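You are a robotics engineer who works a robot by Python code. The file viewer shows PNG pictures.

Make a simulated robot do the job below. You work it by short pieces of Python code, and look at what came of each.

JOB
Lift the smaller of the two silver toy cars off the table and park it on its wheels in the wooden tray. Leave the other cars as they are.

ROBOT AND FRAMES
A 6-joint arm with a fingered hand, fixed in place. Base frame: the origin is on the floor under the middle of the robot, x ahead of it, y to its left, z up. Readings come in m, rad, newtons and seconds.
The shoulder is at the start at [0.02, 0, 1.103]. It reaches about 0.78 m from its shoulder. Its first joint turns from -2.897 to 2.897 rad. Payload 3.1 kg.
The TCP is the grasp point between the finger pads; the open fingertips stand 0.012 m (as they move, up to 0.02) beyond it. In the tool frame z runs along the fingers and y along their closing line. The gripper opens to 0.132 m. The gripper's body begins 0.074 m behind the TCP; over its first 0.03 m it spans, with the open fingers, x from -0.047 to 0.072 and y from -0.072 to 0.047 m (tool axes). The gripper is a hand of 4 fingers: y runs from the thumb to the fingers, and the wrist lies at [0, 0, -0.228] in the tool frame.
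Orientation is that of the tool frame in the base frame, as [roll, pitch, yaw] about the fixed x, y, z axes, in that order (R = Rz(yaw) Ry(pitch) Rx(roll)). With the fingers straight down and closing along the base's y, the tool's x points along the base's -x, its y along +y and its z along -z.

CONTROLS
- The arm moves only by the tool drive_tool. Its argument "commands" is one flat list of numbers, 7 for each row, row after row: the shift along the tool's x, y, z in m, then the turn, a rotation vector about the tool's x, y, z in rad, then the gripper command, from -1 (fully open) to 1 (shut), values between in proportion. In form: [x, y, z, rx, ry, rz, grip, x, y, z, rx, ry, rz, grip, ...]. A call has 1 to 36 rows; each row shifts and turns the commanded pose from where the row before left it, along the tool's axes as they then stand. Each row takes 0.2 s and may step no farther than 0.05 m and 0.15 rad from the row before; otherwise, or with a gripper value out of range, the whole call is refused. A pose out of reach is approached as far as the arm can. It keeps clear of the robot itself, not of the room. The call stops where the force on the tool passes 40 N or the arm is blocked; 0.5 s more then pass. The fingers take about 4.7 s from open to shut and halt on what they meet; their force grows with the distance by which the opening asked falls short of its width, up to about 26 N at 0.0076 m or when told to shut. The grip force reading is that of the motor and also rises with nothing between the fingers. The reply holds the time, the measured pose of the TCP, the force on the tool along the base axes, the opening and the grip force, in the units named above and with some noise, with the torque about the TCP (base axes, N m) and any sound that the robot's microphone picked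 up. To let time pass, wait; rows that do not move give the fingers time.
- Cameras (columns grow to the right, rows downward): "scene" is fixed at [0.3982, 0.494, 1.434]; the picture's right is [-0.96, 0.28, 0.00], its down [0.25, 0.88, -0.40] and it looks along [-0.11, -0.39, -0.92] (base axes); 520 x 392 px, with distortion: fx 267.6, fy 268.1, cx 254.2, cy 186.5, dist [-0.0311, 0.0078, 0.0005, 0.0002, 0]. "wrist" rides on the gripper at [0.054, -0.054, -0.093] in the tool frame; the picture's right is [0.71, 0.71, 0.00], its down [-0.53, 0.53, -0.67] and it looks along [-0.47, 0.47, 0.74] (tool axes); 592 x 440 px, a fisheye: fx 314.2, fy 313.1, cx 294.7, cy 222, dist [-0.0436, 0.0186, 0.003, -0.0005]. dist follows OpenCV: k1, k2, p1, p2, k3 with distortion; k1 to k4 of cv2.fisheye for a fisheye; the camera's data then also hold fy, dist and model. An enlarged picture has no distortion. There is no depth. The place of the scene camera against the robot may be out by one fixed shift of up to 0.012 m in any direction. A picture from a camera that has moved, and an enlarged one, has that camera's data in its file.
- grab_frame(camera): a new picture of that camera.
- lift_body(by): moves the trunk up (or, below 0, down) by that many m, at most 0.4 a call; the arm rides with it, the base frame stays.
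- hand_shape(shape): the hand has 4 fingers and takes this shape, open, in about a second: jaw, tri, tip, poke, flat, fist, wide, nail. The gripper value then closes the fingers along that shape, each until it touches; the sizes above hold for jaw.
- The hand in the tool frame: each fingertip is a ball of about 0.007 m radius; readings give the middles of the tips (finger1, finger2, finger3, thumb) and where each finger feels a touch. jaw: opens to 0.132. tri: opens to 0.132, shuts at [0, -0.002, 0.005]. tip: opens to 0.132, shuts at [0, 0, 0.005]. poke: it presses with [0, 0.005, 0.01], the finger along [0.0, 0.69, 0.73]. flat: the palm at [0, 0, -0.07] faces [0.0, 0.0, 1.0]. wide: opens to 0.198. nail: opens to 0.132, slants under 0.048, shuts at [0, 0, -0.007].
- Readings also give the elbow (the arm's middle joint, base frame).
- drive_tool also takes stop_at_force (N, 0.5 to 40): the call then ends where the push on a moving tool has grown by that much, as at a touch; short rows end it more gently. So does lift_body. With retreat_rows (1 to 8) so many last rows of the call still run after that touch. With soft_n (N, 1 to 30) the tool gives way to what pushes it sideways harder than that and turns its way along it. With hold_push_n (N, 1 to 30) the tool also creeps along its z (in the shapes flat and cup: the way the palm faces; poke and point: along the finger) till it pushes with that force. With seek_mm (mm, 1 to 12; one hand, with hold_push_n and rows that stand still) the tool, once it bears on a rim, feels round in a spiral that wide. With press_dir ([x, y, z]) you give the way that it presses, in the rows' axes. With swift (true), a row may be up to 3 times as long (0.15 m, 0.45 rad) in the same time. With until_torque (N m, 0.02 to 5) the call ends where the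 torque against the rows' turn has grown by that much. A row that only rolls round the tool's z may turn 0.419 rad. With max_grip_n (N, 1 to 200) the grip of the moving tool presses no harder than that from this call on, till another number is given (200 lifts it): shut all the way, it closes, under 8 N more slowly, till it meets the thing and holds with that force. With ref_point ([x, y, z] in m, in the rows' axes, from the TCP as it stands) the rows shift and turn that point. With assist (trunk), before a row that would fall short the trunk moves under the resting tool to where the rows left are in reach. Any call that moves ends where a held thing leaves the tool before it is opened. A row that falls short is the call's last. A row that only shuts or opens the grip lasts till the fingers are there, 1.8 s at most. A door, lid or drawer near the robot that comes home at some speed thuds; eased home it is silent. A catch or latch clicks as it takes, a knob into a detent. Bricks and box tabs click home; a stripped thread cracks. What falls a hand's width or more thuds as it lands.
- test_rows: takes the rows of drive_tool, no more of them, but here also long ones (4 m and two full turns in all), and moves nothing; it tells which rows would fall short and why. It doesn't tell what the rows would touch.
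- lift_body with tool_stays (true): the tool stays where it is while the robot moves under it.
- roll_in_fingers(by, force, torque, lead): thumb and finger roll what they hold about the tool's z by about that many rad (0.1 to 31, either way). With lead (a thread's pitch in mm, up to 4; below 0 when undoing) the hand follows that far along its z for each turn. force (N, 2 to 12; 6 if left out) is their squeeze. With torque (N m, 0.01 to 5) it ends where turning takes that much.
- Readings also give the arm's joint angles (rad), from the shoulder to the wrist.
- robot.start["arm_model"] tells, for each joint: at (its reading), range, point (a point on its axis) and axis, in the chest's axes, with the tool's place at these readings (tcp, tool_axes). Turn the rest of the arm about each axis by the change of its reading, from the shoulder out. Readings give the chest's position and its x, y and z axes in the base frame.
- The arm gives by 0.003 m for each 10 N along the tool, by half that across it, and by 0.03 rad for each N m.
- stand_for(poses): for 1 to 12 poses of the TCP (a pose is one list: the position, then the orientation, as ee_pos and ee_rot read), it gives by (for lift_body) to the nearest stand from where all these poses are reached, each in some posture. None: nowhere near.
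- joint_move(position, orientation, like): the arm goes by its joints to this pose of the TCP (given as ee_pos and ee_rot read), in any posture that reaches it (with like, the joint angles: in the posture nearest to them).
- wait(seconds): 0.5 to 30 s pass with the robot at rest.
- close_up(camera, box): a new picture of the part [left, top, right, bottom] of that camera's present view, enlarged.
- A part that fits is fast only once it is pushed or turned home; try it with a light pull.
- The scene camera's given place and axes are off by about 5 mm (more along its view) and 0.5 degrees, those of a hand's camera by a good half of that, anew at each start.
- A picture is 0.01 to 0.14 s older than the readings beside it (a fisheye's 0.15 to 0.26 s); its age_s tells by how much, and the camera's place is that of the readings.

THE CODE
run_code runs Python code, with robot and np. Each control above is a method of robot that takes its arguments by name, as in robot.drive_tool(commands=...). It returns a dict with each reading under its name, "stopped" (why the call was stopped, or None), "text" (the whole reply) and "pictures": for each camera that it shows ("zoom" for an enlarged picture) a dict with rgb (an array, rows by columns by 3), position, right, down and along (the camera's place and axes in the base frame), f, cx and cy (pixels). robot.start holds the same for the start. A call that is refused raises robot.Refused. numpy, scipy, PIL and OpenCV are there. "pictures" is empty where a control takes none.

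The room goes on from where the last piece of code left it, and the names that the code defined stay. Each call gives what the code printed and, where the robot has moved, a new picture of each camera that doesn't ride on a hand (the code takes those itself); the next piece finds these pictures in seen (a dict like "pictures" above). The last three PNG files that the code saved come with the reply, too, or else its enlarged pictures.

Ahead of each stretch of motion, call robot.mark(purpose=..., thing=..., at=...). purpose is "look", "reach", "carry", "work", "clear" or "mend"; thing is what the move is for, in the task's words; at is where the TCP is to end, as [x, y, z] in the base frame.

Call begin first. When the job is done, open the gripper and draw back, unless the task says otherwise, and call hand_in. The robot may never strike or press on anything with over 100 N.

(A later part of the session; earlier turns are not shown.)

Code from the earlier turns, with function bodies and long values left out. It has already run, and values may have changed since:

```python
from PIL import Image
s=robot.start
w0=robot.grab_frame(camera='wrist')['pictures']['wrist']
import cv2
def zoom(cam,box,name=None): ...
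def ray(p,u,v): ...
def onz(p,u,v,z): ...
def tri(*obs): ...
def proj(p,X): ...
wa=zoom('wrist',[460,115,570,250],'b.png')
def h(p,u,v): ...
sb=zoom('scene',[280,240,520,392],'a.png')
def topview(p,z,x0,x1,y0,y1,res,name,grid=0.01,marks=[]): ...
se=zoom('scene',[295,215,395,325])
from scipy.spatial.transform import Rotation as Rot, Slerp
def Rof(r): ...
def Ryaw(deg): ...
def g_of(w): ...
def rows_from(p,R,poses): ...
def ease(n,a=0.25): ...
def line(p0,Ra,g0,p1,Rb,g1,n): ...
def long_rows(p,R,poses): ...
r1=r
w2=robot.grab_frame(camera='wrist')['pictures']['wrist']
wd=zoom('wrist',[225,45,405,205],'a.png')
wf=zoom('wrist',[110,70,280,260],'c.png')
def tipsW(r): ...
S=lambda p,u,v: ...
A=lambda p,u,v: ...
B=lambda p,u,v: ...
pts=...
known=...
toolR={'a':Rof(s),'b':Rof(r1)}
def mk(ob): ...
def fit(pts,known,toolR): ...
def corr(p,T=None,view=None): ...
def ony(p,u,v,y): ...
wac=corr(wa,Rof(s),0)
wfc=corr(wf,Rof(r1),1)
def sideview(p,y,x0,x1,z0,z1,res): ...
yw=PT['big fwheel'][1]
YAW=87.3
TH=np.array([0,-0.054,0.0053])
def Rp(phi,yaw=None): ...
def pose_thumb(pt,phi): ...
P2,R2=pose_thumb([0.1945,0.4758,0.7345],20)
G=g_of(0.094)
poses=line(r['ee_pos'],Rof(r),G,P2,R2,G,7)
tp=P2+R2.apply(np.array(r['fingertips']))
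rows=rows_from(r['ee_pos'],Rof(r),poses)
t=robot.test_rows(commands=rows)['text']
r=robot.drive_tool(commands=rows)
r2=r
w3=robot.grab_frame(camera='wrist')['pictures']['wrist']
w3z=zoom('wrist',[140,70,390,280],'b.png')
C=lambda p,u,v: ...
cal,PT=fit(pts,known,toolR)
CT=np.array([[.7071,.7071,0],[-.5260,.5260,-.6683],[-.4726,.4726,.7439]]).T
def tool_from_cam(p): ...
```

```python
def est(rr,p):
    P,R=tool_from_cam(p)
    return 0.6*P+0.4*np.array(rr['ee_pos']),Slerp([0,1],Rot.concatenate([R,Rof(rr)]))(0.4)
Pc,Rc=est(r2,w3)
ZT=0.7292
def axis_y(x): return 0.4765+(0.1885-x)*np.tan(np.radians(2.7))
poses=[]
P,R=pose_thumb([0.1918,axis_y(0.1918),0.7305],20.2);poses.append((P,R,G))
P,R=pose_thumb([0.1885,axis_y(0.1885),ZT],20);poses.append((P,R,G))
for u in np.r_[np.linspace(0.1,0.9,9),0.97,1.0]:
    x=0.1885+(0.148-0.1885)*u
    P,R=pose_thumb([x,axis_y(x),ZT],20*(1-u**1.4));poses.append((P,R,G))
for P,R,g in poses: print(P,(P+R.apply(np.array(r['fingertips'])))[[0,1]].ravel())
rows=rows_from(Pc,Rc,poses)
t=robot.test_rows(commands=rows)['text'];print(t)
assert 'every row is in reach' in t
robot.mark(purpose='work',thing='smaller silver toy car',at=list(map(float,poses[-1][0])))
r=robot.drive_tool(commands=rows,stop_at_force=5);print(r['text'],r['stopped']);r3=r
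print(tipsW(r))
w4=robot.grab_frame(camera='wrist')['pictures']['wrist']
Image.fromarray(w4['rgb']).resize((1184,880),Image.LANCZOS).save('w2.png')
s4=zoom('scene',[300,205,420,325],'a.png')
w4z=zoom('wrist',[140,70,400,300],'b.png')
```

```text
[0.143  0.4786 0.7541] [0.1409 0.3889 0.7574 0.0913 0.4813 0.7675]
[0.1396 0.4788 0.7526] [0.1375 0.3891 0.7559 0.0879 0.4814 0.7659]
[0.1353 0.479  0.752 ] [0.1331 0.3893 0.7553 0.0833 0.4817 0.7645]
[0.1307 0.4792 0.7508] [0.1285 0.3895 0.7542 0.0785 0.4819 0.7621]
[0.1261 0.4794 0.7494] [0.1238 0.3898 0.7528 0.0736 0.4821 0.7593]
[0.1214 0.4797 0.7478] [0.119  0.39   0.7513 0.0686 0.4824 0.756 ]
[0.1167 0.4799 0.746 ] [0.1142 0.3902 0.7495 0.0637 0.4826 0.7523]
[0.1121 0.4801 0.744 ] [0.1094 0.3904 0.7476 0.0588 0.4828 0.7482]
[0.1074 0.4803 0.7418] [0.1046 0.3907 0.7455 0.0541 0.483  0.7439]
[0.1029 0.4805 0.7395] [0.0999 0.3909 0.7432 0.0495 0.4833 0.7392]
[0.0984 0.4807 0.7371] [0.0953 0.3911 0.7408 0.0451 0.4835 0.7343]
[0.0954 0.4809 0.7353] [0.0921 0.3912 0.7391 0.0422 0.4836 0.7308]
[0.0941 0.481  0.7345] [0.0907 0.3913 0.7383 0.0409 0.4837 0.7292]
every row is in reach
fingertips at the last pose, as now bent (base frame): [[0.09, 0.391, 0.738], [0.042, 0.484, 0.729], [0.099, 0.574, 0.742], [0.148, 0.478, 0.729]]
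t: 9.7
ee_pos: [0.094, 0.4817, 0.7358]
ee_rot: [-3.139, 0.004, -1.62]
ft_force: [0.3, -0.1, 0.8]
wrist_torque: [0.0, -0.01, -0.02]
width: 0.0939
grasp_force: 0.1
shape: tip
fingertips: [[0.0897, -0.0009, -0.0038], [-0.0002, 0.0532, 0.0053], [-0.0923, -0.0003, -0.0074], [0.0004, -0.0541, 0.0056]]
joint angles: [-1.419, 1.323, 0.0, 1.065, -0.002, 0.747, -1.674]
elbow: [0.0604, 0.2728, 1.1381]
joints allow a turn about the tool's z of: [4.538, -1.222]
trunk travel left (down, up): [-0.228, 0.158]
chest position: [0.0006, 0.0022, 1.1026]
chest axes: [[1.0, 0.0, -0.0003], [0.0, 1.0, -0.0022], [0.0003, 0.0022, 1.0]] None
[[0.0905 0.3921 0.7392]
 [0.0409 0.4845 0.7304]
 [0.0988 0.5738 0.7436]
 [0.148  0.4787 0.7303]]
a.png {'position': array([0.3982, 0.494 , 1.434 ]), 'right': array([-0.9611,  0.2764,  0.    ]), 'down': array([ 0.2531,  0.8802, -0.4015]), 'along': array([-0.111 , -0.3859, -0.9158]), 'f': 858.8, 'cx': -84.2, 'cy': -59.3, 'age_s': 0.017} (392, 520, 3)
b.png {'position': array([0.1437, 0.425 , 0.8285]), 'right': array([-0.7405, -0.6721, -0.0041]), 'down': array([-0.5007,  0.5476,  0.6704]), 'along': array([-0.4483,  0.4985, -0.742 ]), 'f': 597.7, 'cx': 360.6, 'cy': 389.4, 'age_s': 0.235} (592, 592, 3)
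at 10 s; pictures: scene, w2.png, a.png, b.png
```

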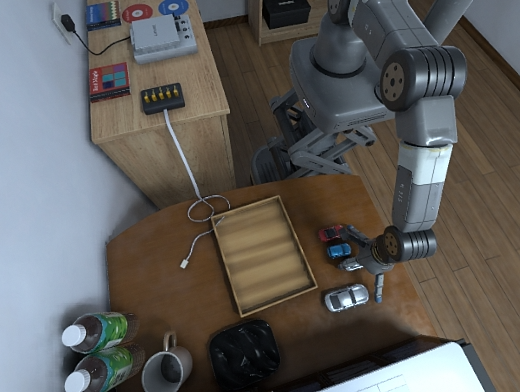

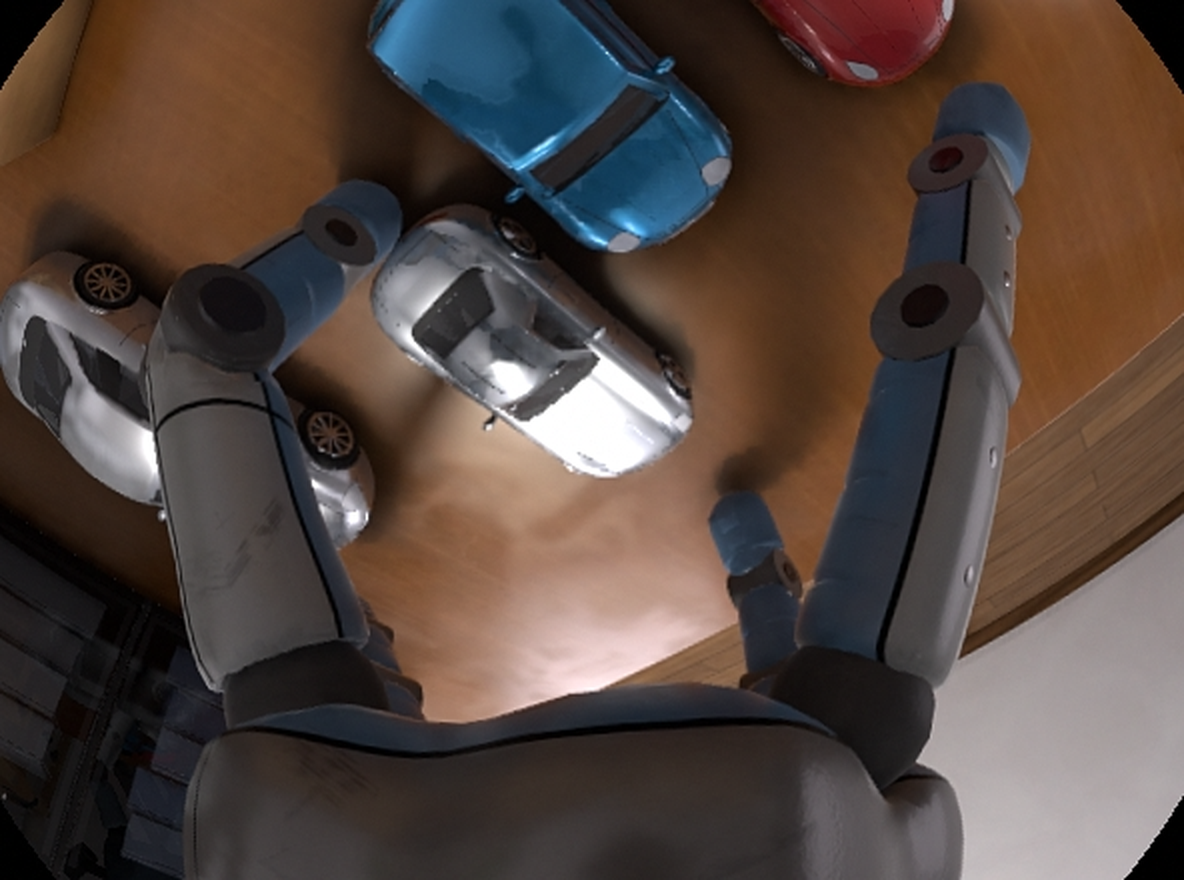

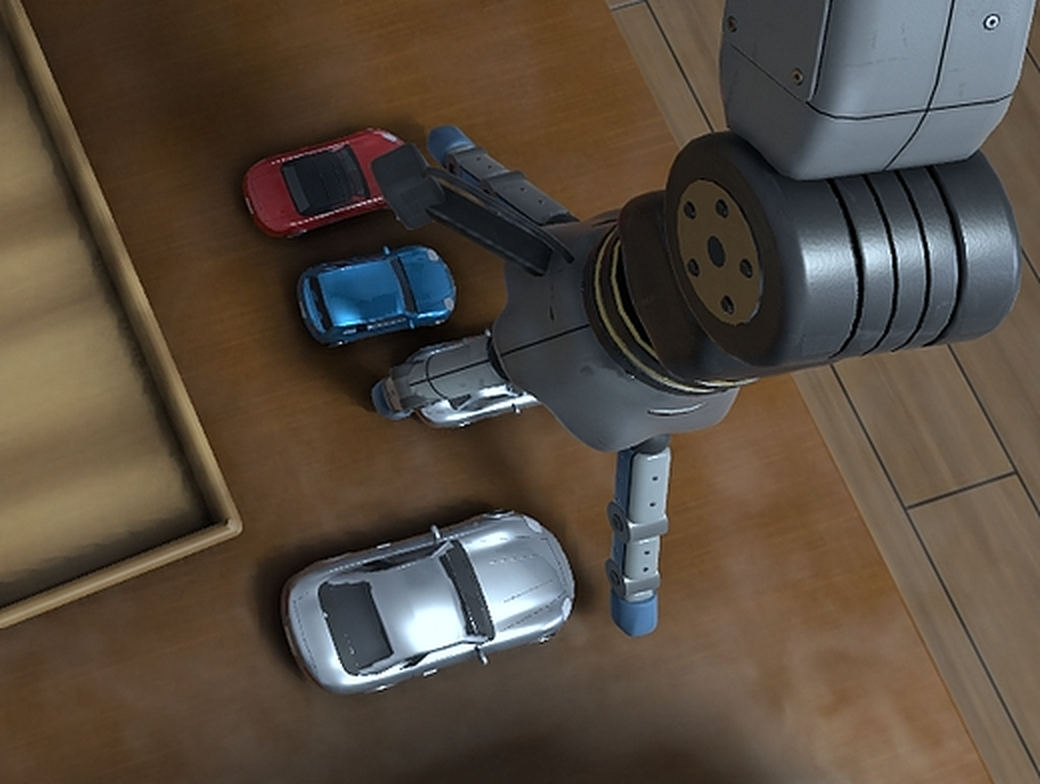

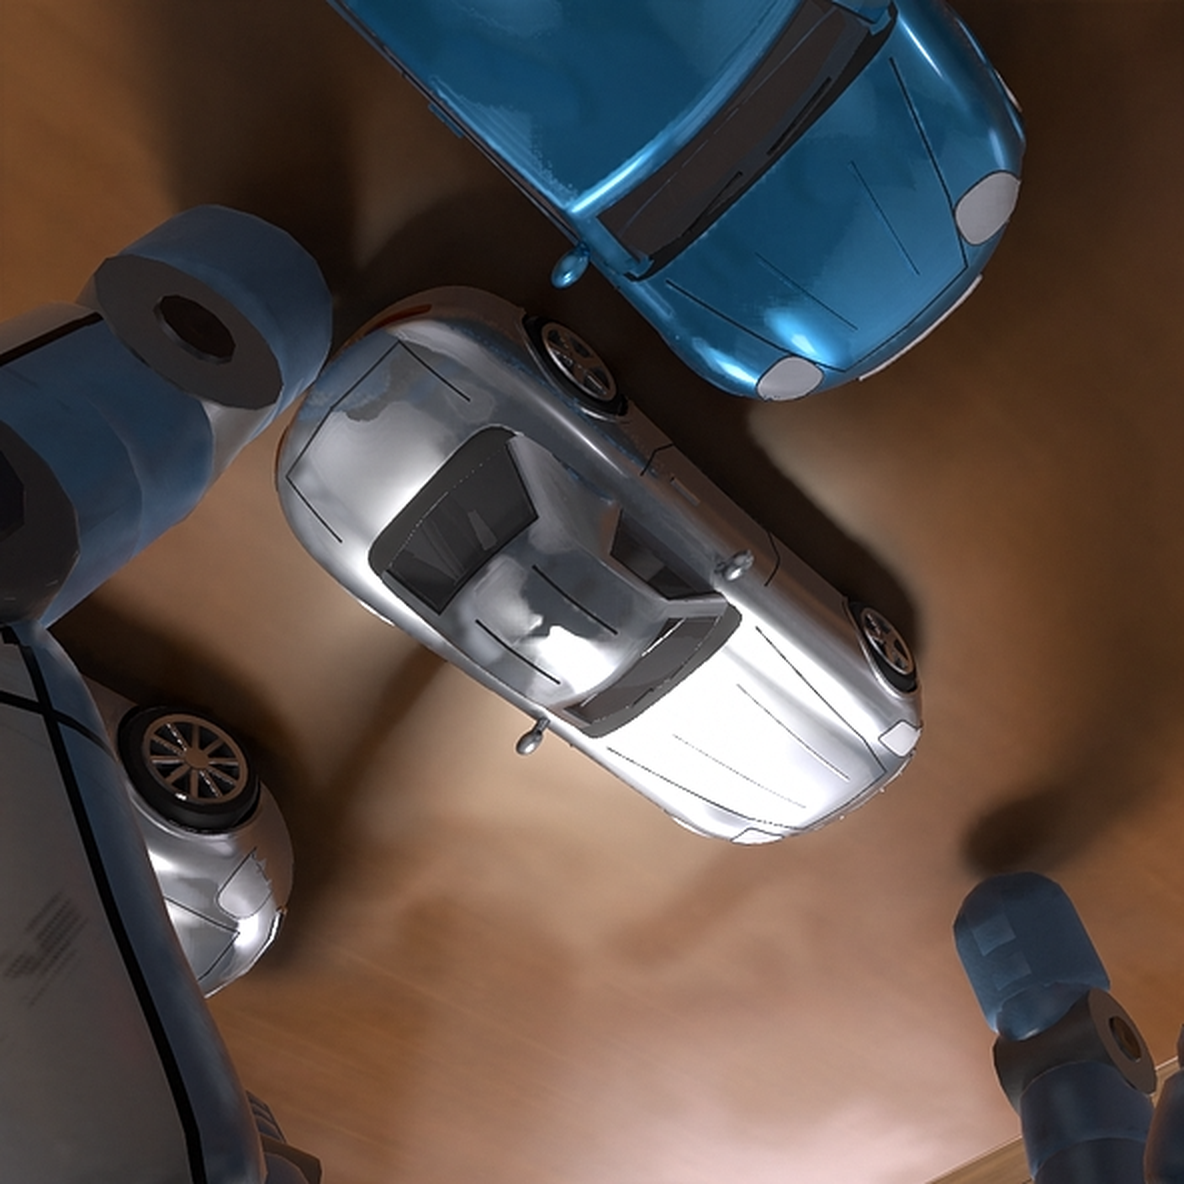

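```python
D=lambda p,u,v:('d',)+h(p,u,v)
for k,uv in {'blue mirror+':(569,268),'blue hl-':(986,207),'blue hl+':(789,379),'big fwheel':(196,759)}.items():
    pts[k].append(D(w4z,*uv))
pts['red hl+'].append(D(w4,863,71));pts['blue mirror-'].append(D(w4,665,65))
toolR['d']=Rof(r3)
cal,PT=fit(pts,known,toolR)
w4c=corr(w4z,Rof(r3),3)
Pc,Rc=est(r3,w4);print('tool',Pc,Rc.as_euler('xyz'),tool_from_cam(w4)[0])
Pt=tool_from_cam(w4)[0]+cal[30:33]
for k,uv in {'sil mirror+':(529,741),'sil mirror-':(737,564),'sil boot-':(398,340),'sil boot+':(287,476),'sil bonnet-':(886,774),'sil hl-':(898,738)}.items():
    X=onz(*h(w4c,*uv),PT[k][2]);print(k,X,X-PT[k],'tool',Rc.inv().apply(X-Pt))
```

```text
cost 32.77200826398419 
 [[-0.0076  0.0036  0.0046  0.0039  0.0042  0.0004]
 [ 0.0013  0.0001  0.0004 -0.0001  0.0006 -0.0027]
 [-0.0001 -0.0001 -0.0001 -0.0011  0.0005 -0.0002]
 [-0.0008  0.001  -0.0008  0.0008  0.0016  0.0007]
 [-0.     -0.0006  0.0011  0.0005  0.0012  0.0008]
 [ 0.001  -0.0004 -0.0001 -0.0007 -0.0016 -0.0007]]
sil mirror+ [0.1428 0.4946 0.733 ] [0.0006 0.0006 0.0011]
sil mirror- [0.1414 0.4642 0.7331] [0.0006 0.0006 0.0011]
blue hl- [0.1106 0.431  0.7309] [0.0006 0.0005 0.0011]
blue hl+ [0.1125 0.4509 0.7312] [0.0006 0.0006 0.0011]
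blue mirror+ [0.1319 0.4549 0.7349] [0.0006 0.0005 0.0011]
blue mirror- [0.1295 0.4242 0.7346] [0.0007 0.0005 0.0016]
red hl+ [0.1072 0.4006 0.7298] [0.0006 0.0005 0.0011]
big mirror- [0.1566 0.5293 0.7405] [0.0007 0.0007 0.0011]
big mirror+ [0.1576 0.5744 0.7411] [0.0007 0.0008 0.0012]
big fwheel [0.1291 0.5294 0.726 ] [0.0007 0.0008 0.0012]
big hl- [0.1165 0.5376 0.732 ] [0.0008 0.0008 0.0013]
sil boot- [0.1754 0.4687 0.7295] [0.0007 0.0006 0.0013]
sil boot+ [0.1761 0.4862 0.7293] [0.0007 0.0006 0.0012]
sil bonnet- [0.109  0.4749 0.7284] [0.0009 0.0006 0.0015]
sil hl- [0.1121 0.4702 0.7297] [0.0007 0.0006 0.0012]
sil fwheel [0.1189 0.4649 0.7244] [0.0007 0.0006 0.0011]
red boot- [0.1724 0.3821 0.7354] [0.0011 0.0009 0.0039]
red boot+ [0.172  0.3994 0.7338] [0.0013 0.0008 0.0046]
red roof- [0.1446 0.3797 0.7363] [0.002  0.0012 0.0053]
sil roof1 [0.1565 0.4745 0.7371] [0.0007 0.0006 0.0012]
sil roof2 [0.1466 0.4751 0.7373] [0.0007 0.0006 0.0012]
tray a [0.2462 0.2546 0.7394] [0.001 0.001 0.002]
tray b [0.4376 0.266  0.7471] [0.0013 0.0013 0.002 ]
tray c [0.2301 0.5061 0.7411] [0.001  0.0011 0.0024]
shelf [0.0224 0.6798 0.72  ] [0.0015 0.0018 0.0018]
sil rwheel [0.1622 0.4627 0.7235] [0.0008 0.0007 0.0017]
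sil taillight [0.1763 0.4684 0.7271] [0.0008 0.0008 0.0017]
blue plate [0.169  0.4367 0.7264] [0.0008 0.0006 0.0017]
tool [0.0931 0.4819 0.7357] [-3.14    0.0045 -1.6195] [0.0925 0.482  0.7357]
sil mirror+ [0.1055 0.4963 0.733 ] [-0.0373  0.0018  0.    ] tool [-0.0153 -0.0114  0.0027]
sil mirror- [0.1041 0.4661 0.7331] [-0.0373  0.0018  0.    ] tool [ 0.015  -0.0114  0.0024]
sil boot- [0.1381 0.4709 0.7295] [-0.0372  0.0022  0.    ] tool [ 0.0085 -0.0452  0.0061]
sil boot+ [0.1388 0.4886 0.7293] [-0.0372  0.0023  0.    ] tool [-0.0092 -0.045   0.0065]
sil bonnet- [0.0714 0.4768 0.7284] [-0.0376  0.002   0.    ] tool [0.0058 0.0218 0.0071]
sil hl- [0.0752 0.4718 0.7297] [-0.0368  0.0015  0.    ] tool [0.0107 0.0177 0.0059]
at 10 s; pictures: none, as the robot has not moved
```

```python
robot.mark(purpose='reach',thing='smaller silver toy car',at=[0.093,0.482,0.7325])
r=robot.drive_tool(commands=[0,0,0.0018,0,0,0,G, 0,0,0.0014,0,0,0,G],stop_at_force=2.5);print(r['text'],r['stopped'])
if not r['stopped']:
    r=robot.drive_tool(commands=[0,0,0,0,0,0,1]*2,max_grip_n=6);print(r['text'],r['stopped'])
r4=r
w5=robot.grab_frame(camera='wrist')['pictures']['wrist']
print(tool_from_cam(w5)[0])
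Image.fromarray(w5['rgb']).resize((1184,880),Image.LANCZOS).save('w2.png')
w5z=zoom('wrist',[140,70,400,300],'b.png')
```

```text
t: 10.9
ee_pos: [0.0931, 0.4812, 0.7325]
ee_rot: [3.14, 0.006, -1.62]
ft_force: [-0.3, 0.5, 0.9]
wrist_torque: [0.04, 0.02, -0.01]
width: 0.0937
grasp_force: 0.0
shape: tip
fingertips: [[0.0897, -0.0009, -0.0038], [-0.0002, 0.0541, 0.0052], [-0.0923, -0.0003, -0.0074], [0.0004, -0.0541, 0.0056]]
touch: [-, [0.0021, 0.0563, 0.0119], -, -]
joint angles: [-1.417, 1.328, 0.0, 1.061, 0.002, 0.745, -1.677]
elbow: [0.0624, 0.2722, 1.1369]
joints allow a turn about the tool's z of: [4.538, -1.222]
trunk travel left (down, up): [-0.228, 0.158]
chest position: [0.0007, 0.0021, 1.1026]
chest axes: [[1.0, 0.0, -0.0004], [0.0, 1.0, -0.0021], [0.0004, 0.0021, 1.0]]
stopped in row 2: the force on the tool changed by as much as was asked; the commanded pose now lies on the row's line, as far along as the tool got stopped in row 2: the force on the tool changed by as much as was asked; the commanded pose now lies on the row's line, as far along as the tool got
[0.0932 0.4817 0.7317]
b.png {'position': array([0.1445, 0.4245, 0.8243]), 'right': array([-0.742 , -0.6704, -0.0031]), 'down': array([-0.498,  0.548,  0.672]), 'along': array([-0.4488,  0.5002, -0.7405]), 'f': 597.7, 'cx': 360.6, 'cy': 389.4, 'age_s': 0.237} (592, 592, 3)
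at 11 s; pictures: scene, w2.png, b.png
```

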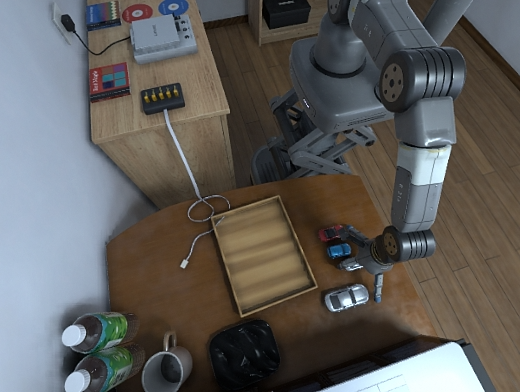

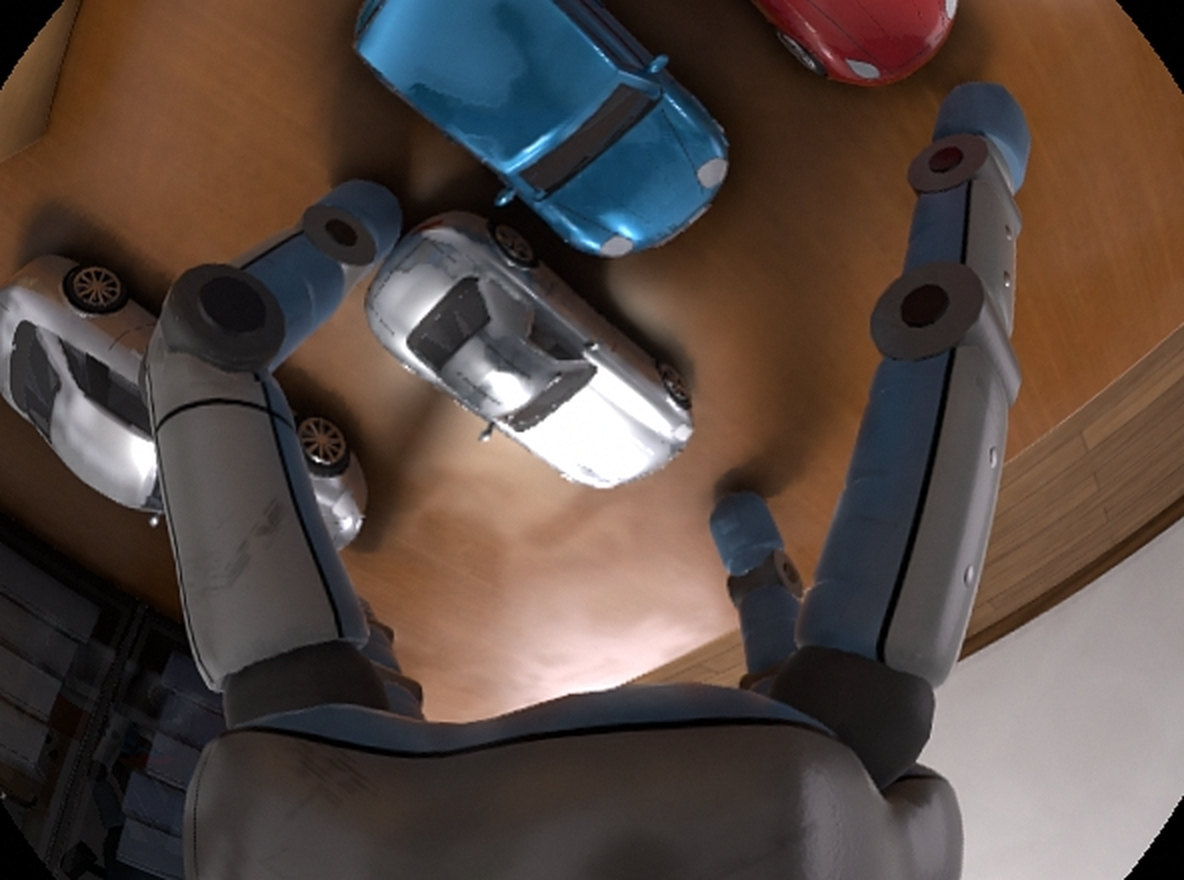

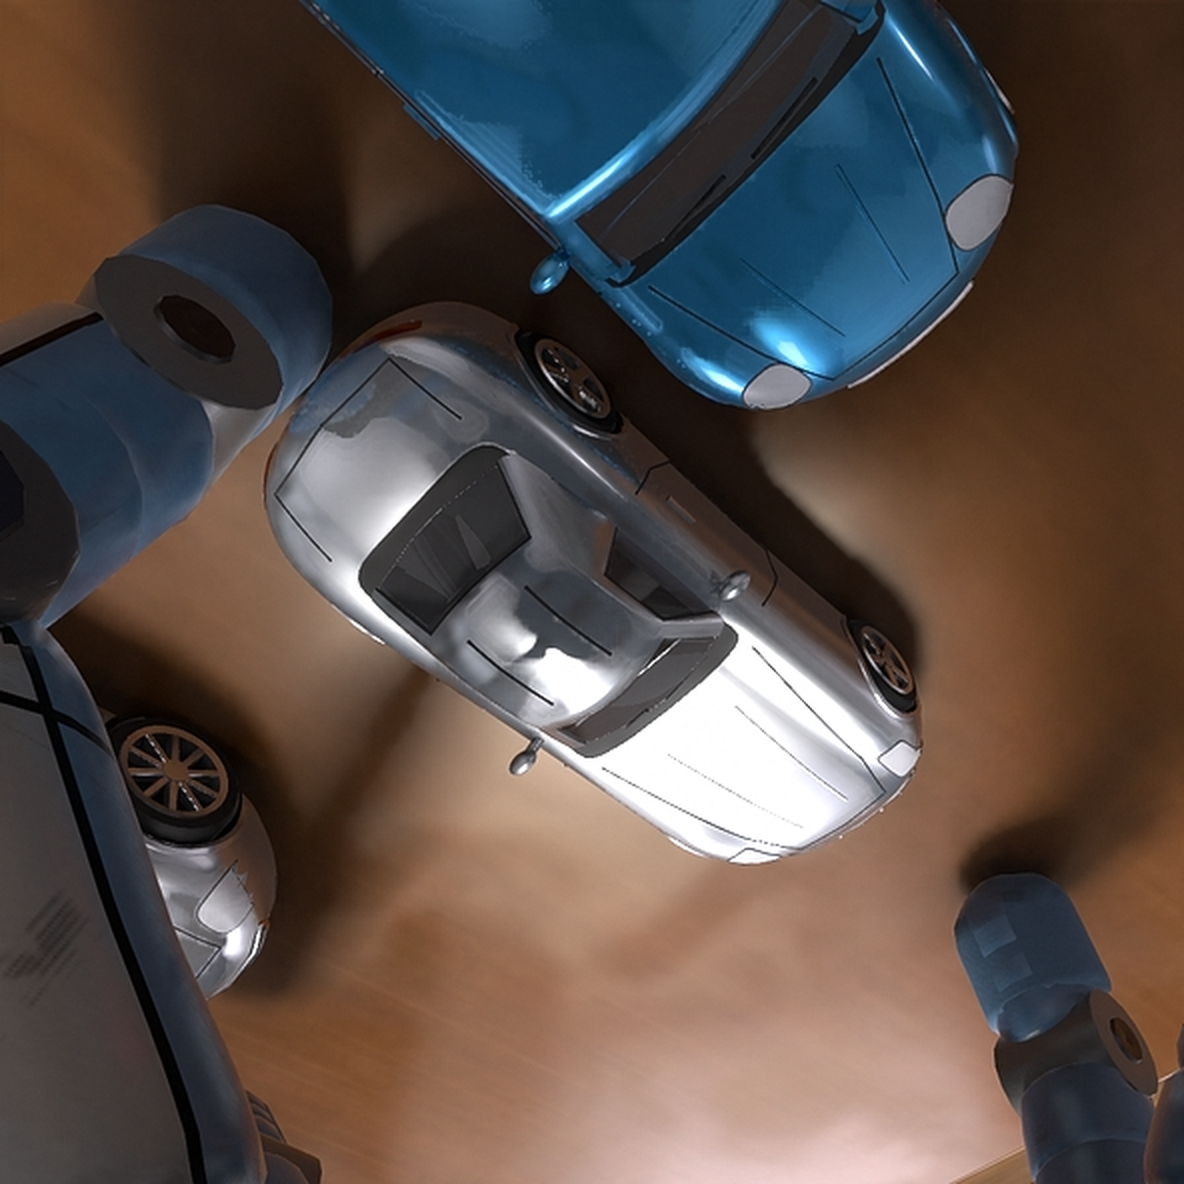

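```python
robot.mark(purpose='reach',thing='smaller silver toy car',at=[0.093,0.482,0.7328])
r=robot.drive_tool(commands=[0,0,-0.0008,0,0,0,g_of(0.089), 0,0,0,0,0,0,1, 0,0,0,0,0,0,1],max_grip_n=6);print(r['text'],r['stopped'])
r4=r
w5=robot.grab_frame(camera='wrist')['pictures']['wrist']
print(tool_from_cam(w5)[0])
Image.fromarray(w5['rgb']).resize((1184,880),Image.LANCZOS).save('w2.png')
w5z=zoom('wrist',[140,70,400,300],'b.png')
```

```text
t: 12.9
ee_pos: [0.0949, 0.482, 0.7323]
ee_rot: [-3.141, 0.006, -1.62]
ft_force: [0.7, 0.8, 0.9]
mean force: [-0.46, -0.19, 0.17]
wrist_torque: [0.01, 0.03, 0.0]
width: 0.0675
grasp_force: 5.7
shape: tip
fingertips: [[0.0855, 0.0003, -0.0002], [0.0001, 0.0364, 0.0057], [-0.085, -0.0009, -0.0009], [-0.0002, -0.045, 0.005]]
touch: [-, [-0.0001, 0.033, 0.0058], -, [0.0006, -0.0397, 0.0046]]
joint angles: [-1.417, 1.326, 0.0, 1.063, 0.0, 0.745, -1.676]
elbow: [0.0624, 0.2722, 1.1369]
joints allow a turn about the tool's z of: [4.538, -1.222]
trunk travel left (down, up): [-0.228, 0.158]
chest position: [0.0007, 0.0023, 1.1026]
chest axes: [[1.0, 0.0, -0.0004], [0.0, 1.0, -0.0022], [0.0004, 0.0022, 1.0]] None
[0.0937 0.481  0.7335]
b.png {'position': array([0.145 , 0.424 , 0.8262]), 'right': array([-0.7409, -0.6716, -0.0034]), 'down': array([-0.4997,  0.5478,  0.671 ]), 'along': array([-0.4487,  0.4988, -0.7415]), 'f': 597.7, 'cx': 360.6, 'cy': 389.4, 'age_s': 0.223} (592, 592, 3)
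at 13 s; pictures: scene, w2.png, b.png
```

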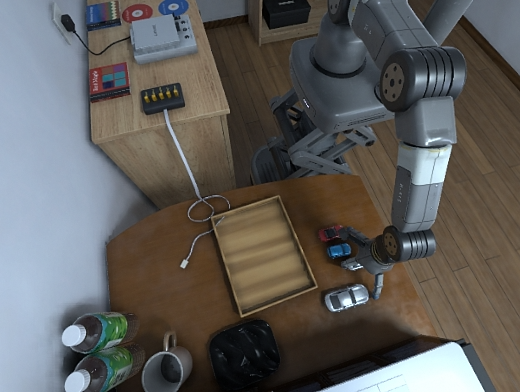

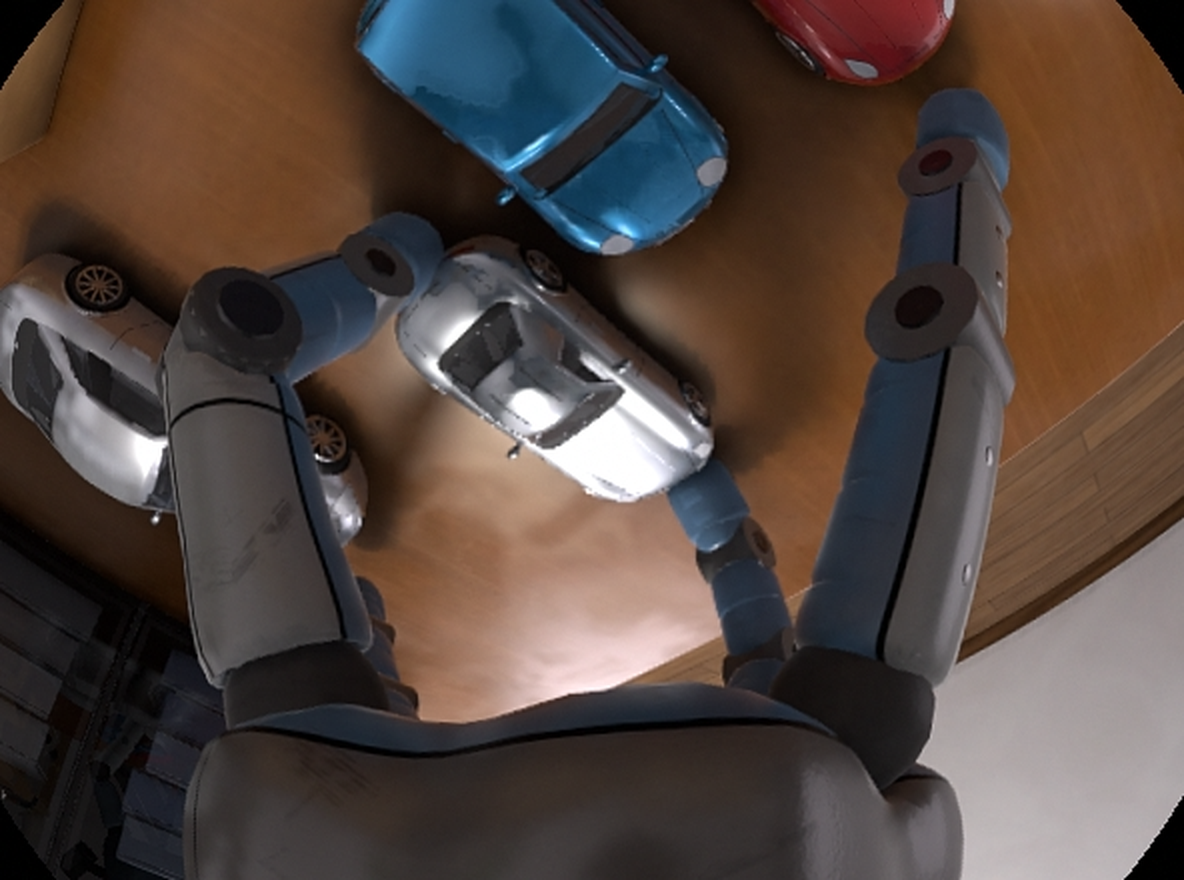

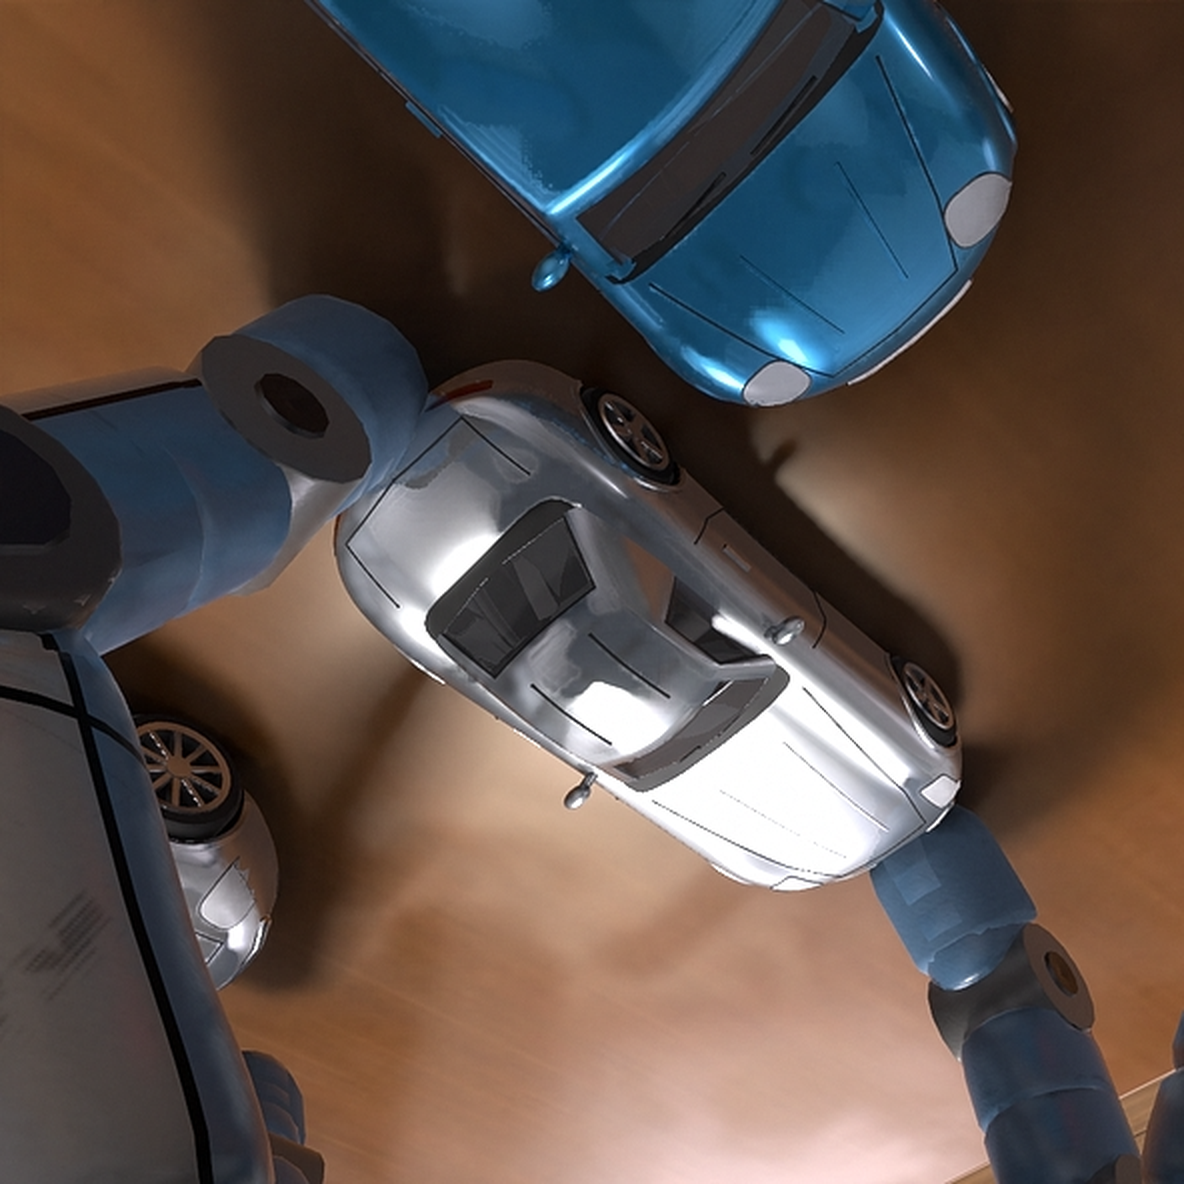

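```python
Pc,Rc=est(r4,w5);Pg,Rg=Pc.copy(),Rc
robot.mark(purpose='carry',thing='smaller silver toy car',at=[0.330,0.386,0.741])
poses=[(Pc+[0,0,dz],Rc,1) for dz in(0.004,0.012,0.024,0.038)]
r=robot.drive_tool(commands=rows_from(Pc,Rc,poses));print(r['text'],r['stopped']);r5=r
w6=robot.grab_frame(camera='wrist')['pictures']['wrist']
Image.fromarray(w6['rgb']).resize((1184,880),Image.LANCZOS).save('w2.png')
w6z=zoom('wrist',[140,70,400,300],'b.png')
```

```text
t: 14.1
ee_pos: [0.0947, 0.4819, 0.7709]
ee_rot: [-3.141, 0.006, -1.62]
ft_force: [-0.5, 1.1, -0.8]
wrist_torque: [0.02, 0.01, 0.01]
width: 0.0675
grasp_force: 5.9
shape: tip
fingertips: [[0.0774, 0.0007, 0.0027], [0.0001, 0.0364, 0.0057], [-0.0751, 0.0, 0.0035], [-0.0002, -0.045, 0.005]]
touch: [-, [0.0, 0.033, 0.0062], -, [-0.0007, -0.0394, 0.0043]]
joint angles: [-1.419, 1.213, 0.0, 1.143, 0.0, 0.777, -1.674]
elbow: [0.0607, 0.2677, 1.1699]
joints allow a turn about the tool's z of: [4.538, -1.222]
trunk travel left (down, up): [-0.228, 0.158]
chest position: [0.0006, 0.0022, 1.1026]
chest axes: [[1.0, 0.0, -0.0003], [0.0, 1.0, -0.0021], [0.0003, 0.0021, 1.0]] None
b.png {'position': array([0.1446, 0.4249, 0.8655]), 'right': array([-0.7409, -0.6716, -0.0038]), 'down': array([-0.5   ,  0.5477,  0.6708]), 'along': array([-0.4485,  0.4989, -0.7416]), 'f': 597.7, 'cx': 360.6, 'cy': 389.4, 'age_s': 0.242} (592, 592, 3)
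at 14 s; pictures: scene, w2.png, b.png
```

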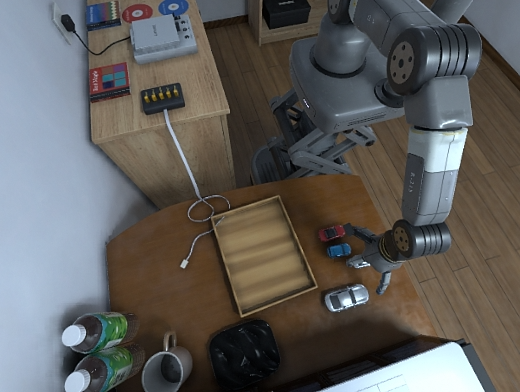

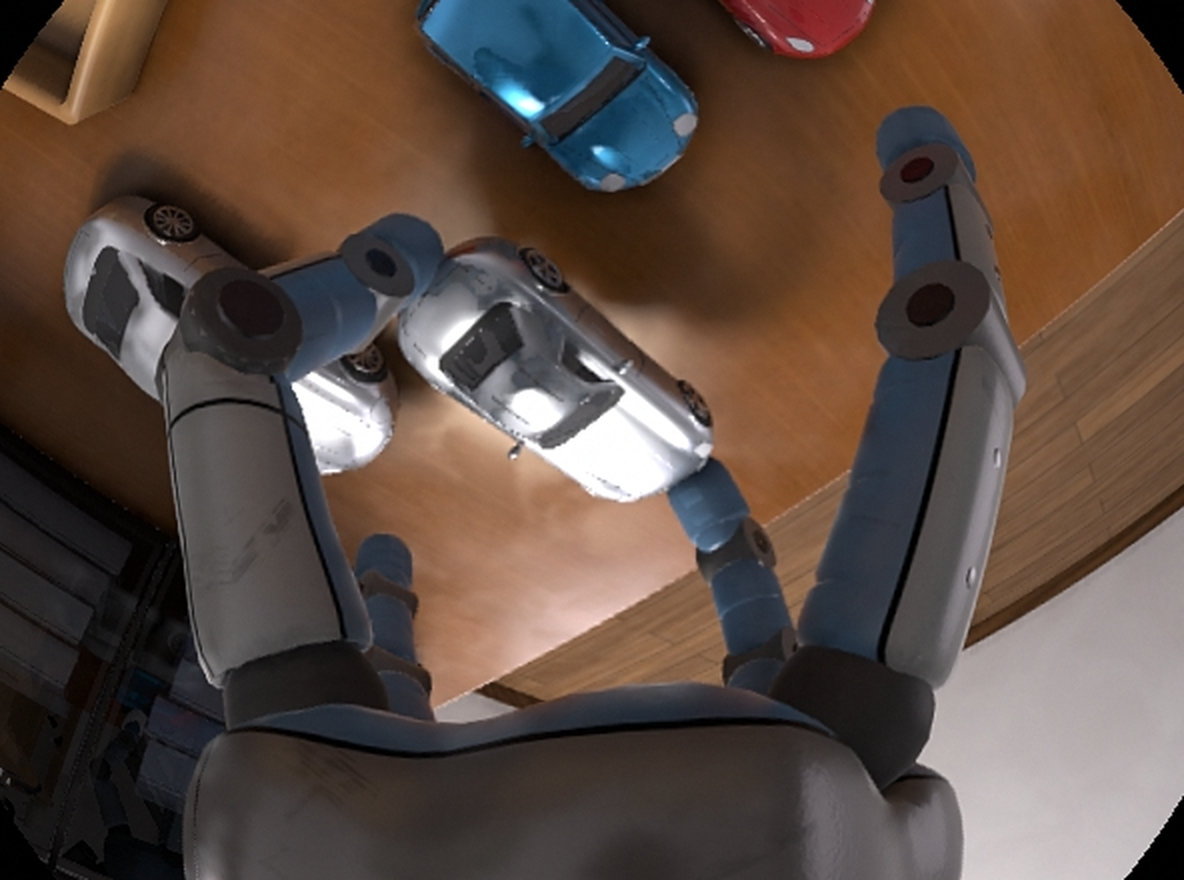

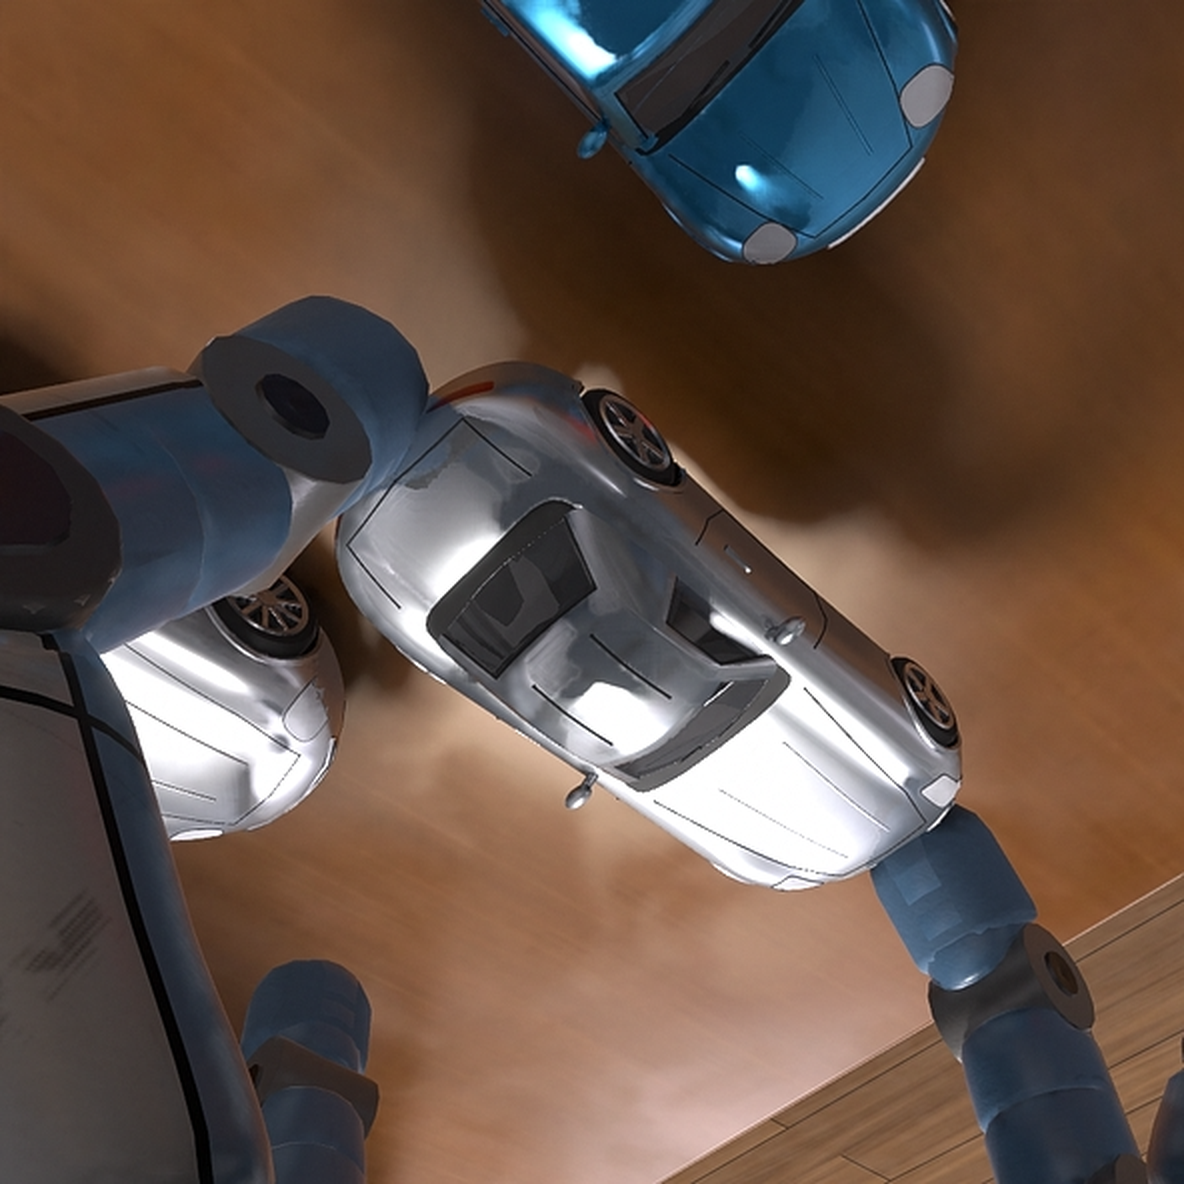

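```python
Pc,Rc=est(r5,w6)
Pe=np.array([0.330,0.386,0.750]);Re=Rot.from_euler('z',6.2,degrees=True)*Rg
b=[Pc,Pc+[0.02,-0.008,0.045],Pe+[-0.005,0.002,0.07],Pe]
sl=Slerp([0,1],Rot.concatenate([Rc,Re]))
poses=[((1-u)**3*b[0]+3*u*(1-u)**2*b[1]+3*u*u*(1-u)*b[2]+u**3*b[3],sl(min(u,1.)),1) for u in ease(15,0.12)]
print(np.array([p[0] for p in poses]))
rows=rows_from(Pc,Rc,poses)
t=robot.test_rows(commands=rows)['text'];print(t)
assert 'every row is in reach' in t
robot.mark(purpose='carry',thing='smaller silver toy car',at=[0.330,0.386,0.740])
r=robot.drive_tool(commands=rows);print(r['text'],r['stopped'])
if not r['stopped']:
    r=robot.drive_tool(commands=[0,0,0.002,0,0,0,1]*2+[0,0,0.001,0,0,0,1]*14,stop_at_force=2.5);print(r['text'],r['stopped'])
r6=r
w7=robot.grab_frame(camera='wrist')['pictures']['wrist']
Image.fromarray(w7['rgb']).resize((1184,880),Image.LANCZOS).save('w2.png')
w7z=zoom('wrist',[140,70,400,300],'b.png')
```

```text
[[0.0954 0.4813 0.7748]
 [0.1028 0.4784 0.7825]
 [0.1165 0.4728 0.7902]
 [0.1346 0.4654 0.7964]
 [0.156  0.4567 0.8009]
 [0.1798 0.4471 0.8036]
 [0.2049 0.4369 0.8044]
 [0.2302 0.4266 0.8033]
 [0.2548 0.4166 0.8002]
 [0.2775 0.4073 0.7951]
 [0.2974 0.3992 0.7877]
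 [0.3135 0.3927 0.7781]
 [0.3246 0.3882 0.7661]
 [0.3294 0.3862 0.7543]
 [0.33   0.386  0.75  ]]
every row is in reach
fingertips at the last pose, as now bent (base frame): [[0.335, 0.308, 0.746], [0.293, 0.383, 0.745], [0.326, 0.46, 0.746], [0.374, 0.387, 0.745]]
t: 17.6
ee_pos: [0.3297, 0.3847, 0.7501]
ee_rot: [-3.134, 0.002, -1.515]
ft_force: [-0.3, -0.9, -0.3]
wrist_torque: [-0.03, -0.03, -0.02]
width: 0.0674
grasp_force: 6.1
shape: tip
fingertips: [[0.0763, -0.0005, 0.0046], [0.0001, 0.0364, 0.0057], [-0.0751, 0.0, 0.0035], [-0.0002, -0.045, 0.005]]
touch: [-, [0.0, 0.0328, 0.0065], -, [0.0004, -0.0399, 0.0036]]
joint angles: [-0.894, 1.302, 0.0, 1.04, -0.005, 0.792, -2.3]
elbow: [0.1936, 0.2142, 1.1409]
joints allow a turn about the tool's z of: [5.236, -0.698]
trunk travel left (down, up): [-0.228, 0.158]
chest position: [0.0005, 0.0028, 1.1032]
chest axes: [[1.0, 0.0, -0.0011], [0.0, 1.0, -0.0019], [0.0011, 0.0019, 1.0]] None
t: 20.1
ee_pos: [0.3302, 0.3847, 0.7403]
ee_rot: [-3.134, 0.002, -1.515]
ft_force: [0.0, 0.6, -0.1]
wrist_torque: [0.0, -0.01, -0.04]
width: 0.0673
grasp_force: 6.0
shape: tip
fingertips: [[0.0763, -0.0005, 0.0046], [0.0001, 0.0364, 0.0057], [-0.0751, 0.0, 0.0035], [-0.0002, -0.045, 0.005]]
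touch: [-, [0.0003, 0.0321, 0.006], -, [0.0004, -0.0404, 0.0036]]
joint angles: [-0.892, 1.335, 0.0, 1.009, -0.005, 0.789, -2.302]
elbow: [0.1932, 0.2176, 1.1352]
joints allow a turn about the tool's z of: [5.236, -0.698]
trunk travel left (down, up): [-0.228, 0.158]
chest position: [0.0004, 0.0028, 1.1032]
chest axes: [[1.0, 0.0, -0.001], [0.0, 1.0, -0.0019], [0.001, 0.0019, 1.0]]
stopped in row 10: the force on the tool changed by as much as was asked; the commanded pose now lies on the row's line, as far along as the tool got stopped in row 10: the force on the tool changed by as much as was asked; the commanded pose now lies on the row's line, as far along as the tool got
b.png {'position': array([0.387 , 0.3341, 0.8334]), 'right': array([-0.6661, -0.7458, -0.0068]), 'down': array([-0.5593,  0.4934,  0.6662]), 'along': array([-0.4936,  0.4475, -0.7457]), 'f': 597.7, 'cx': 360.6, 'cy': 389.4, 'age_s': 0.24} (592, 592, 3)
at 20 s; pictures: scene, w2.png, b.png
```

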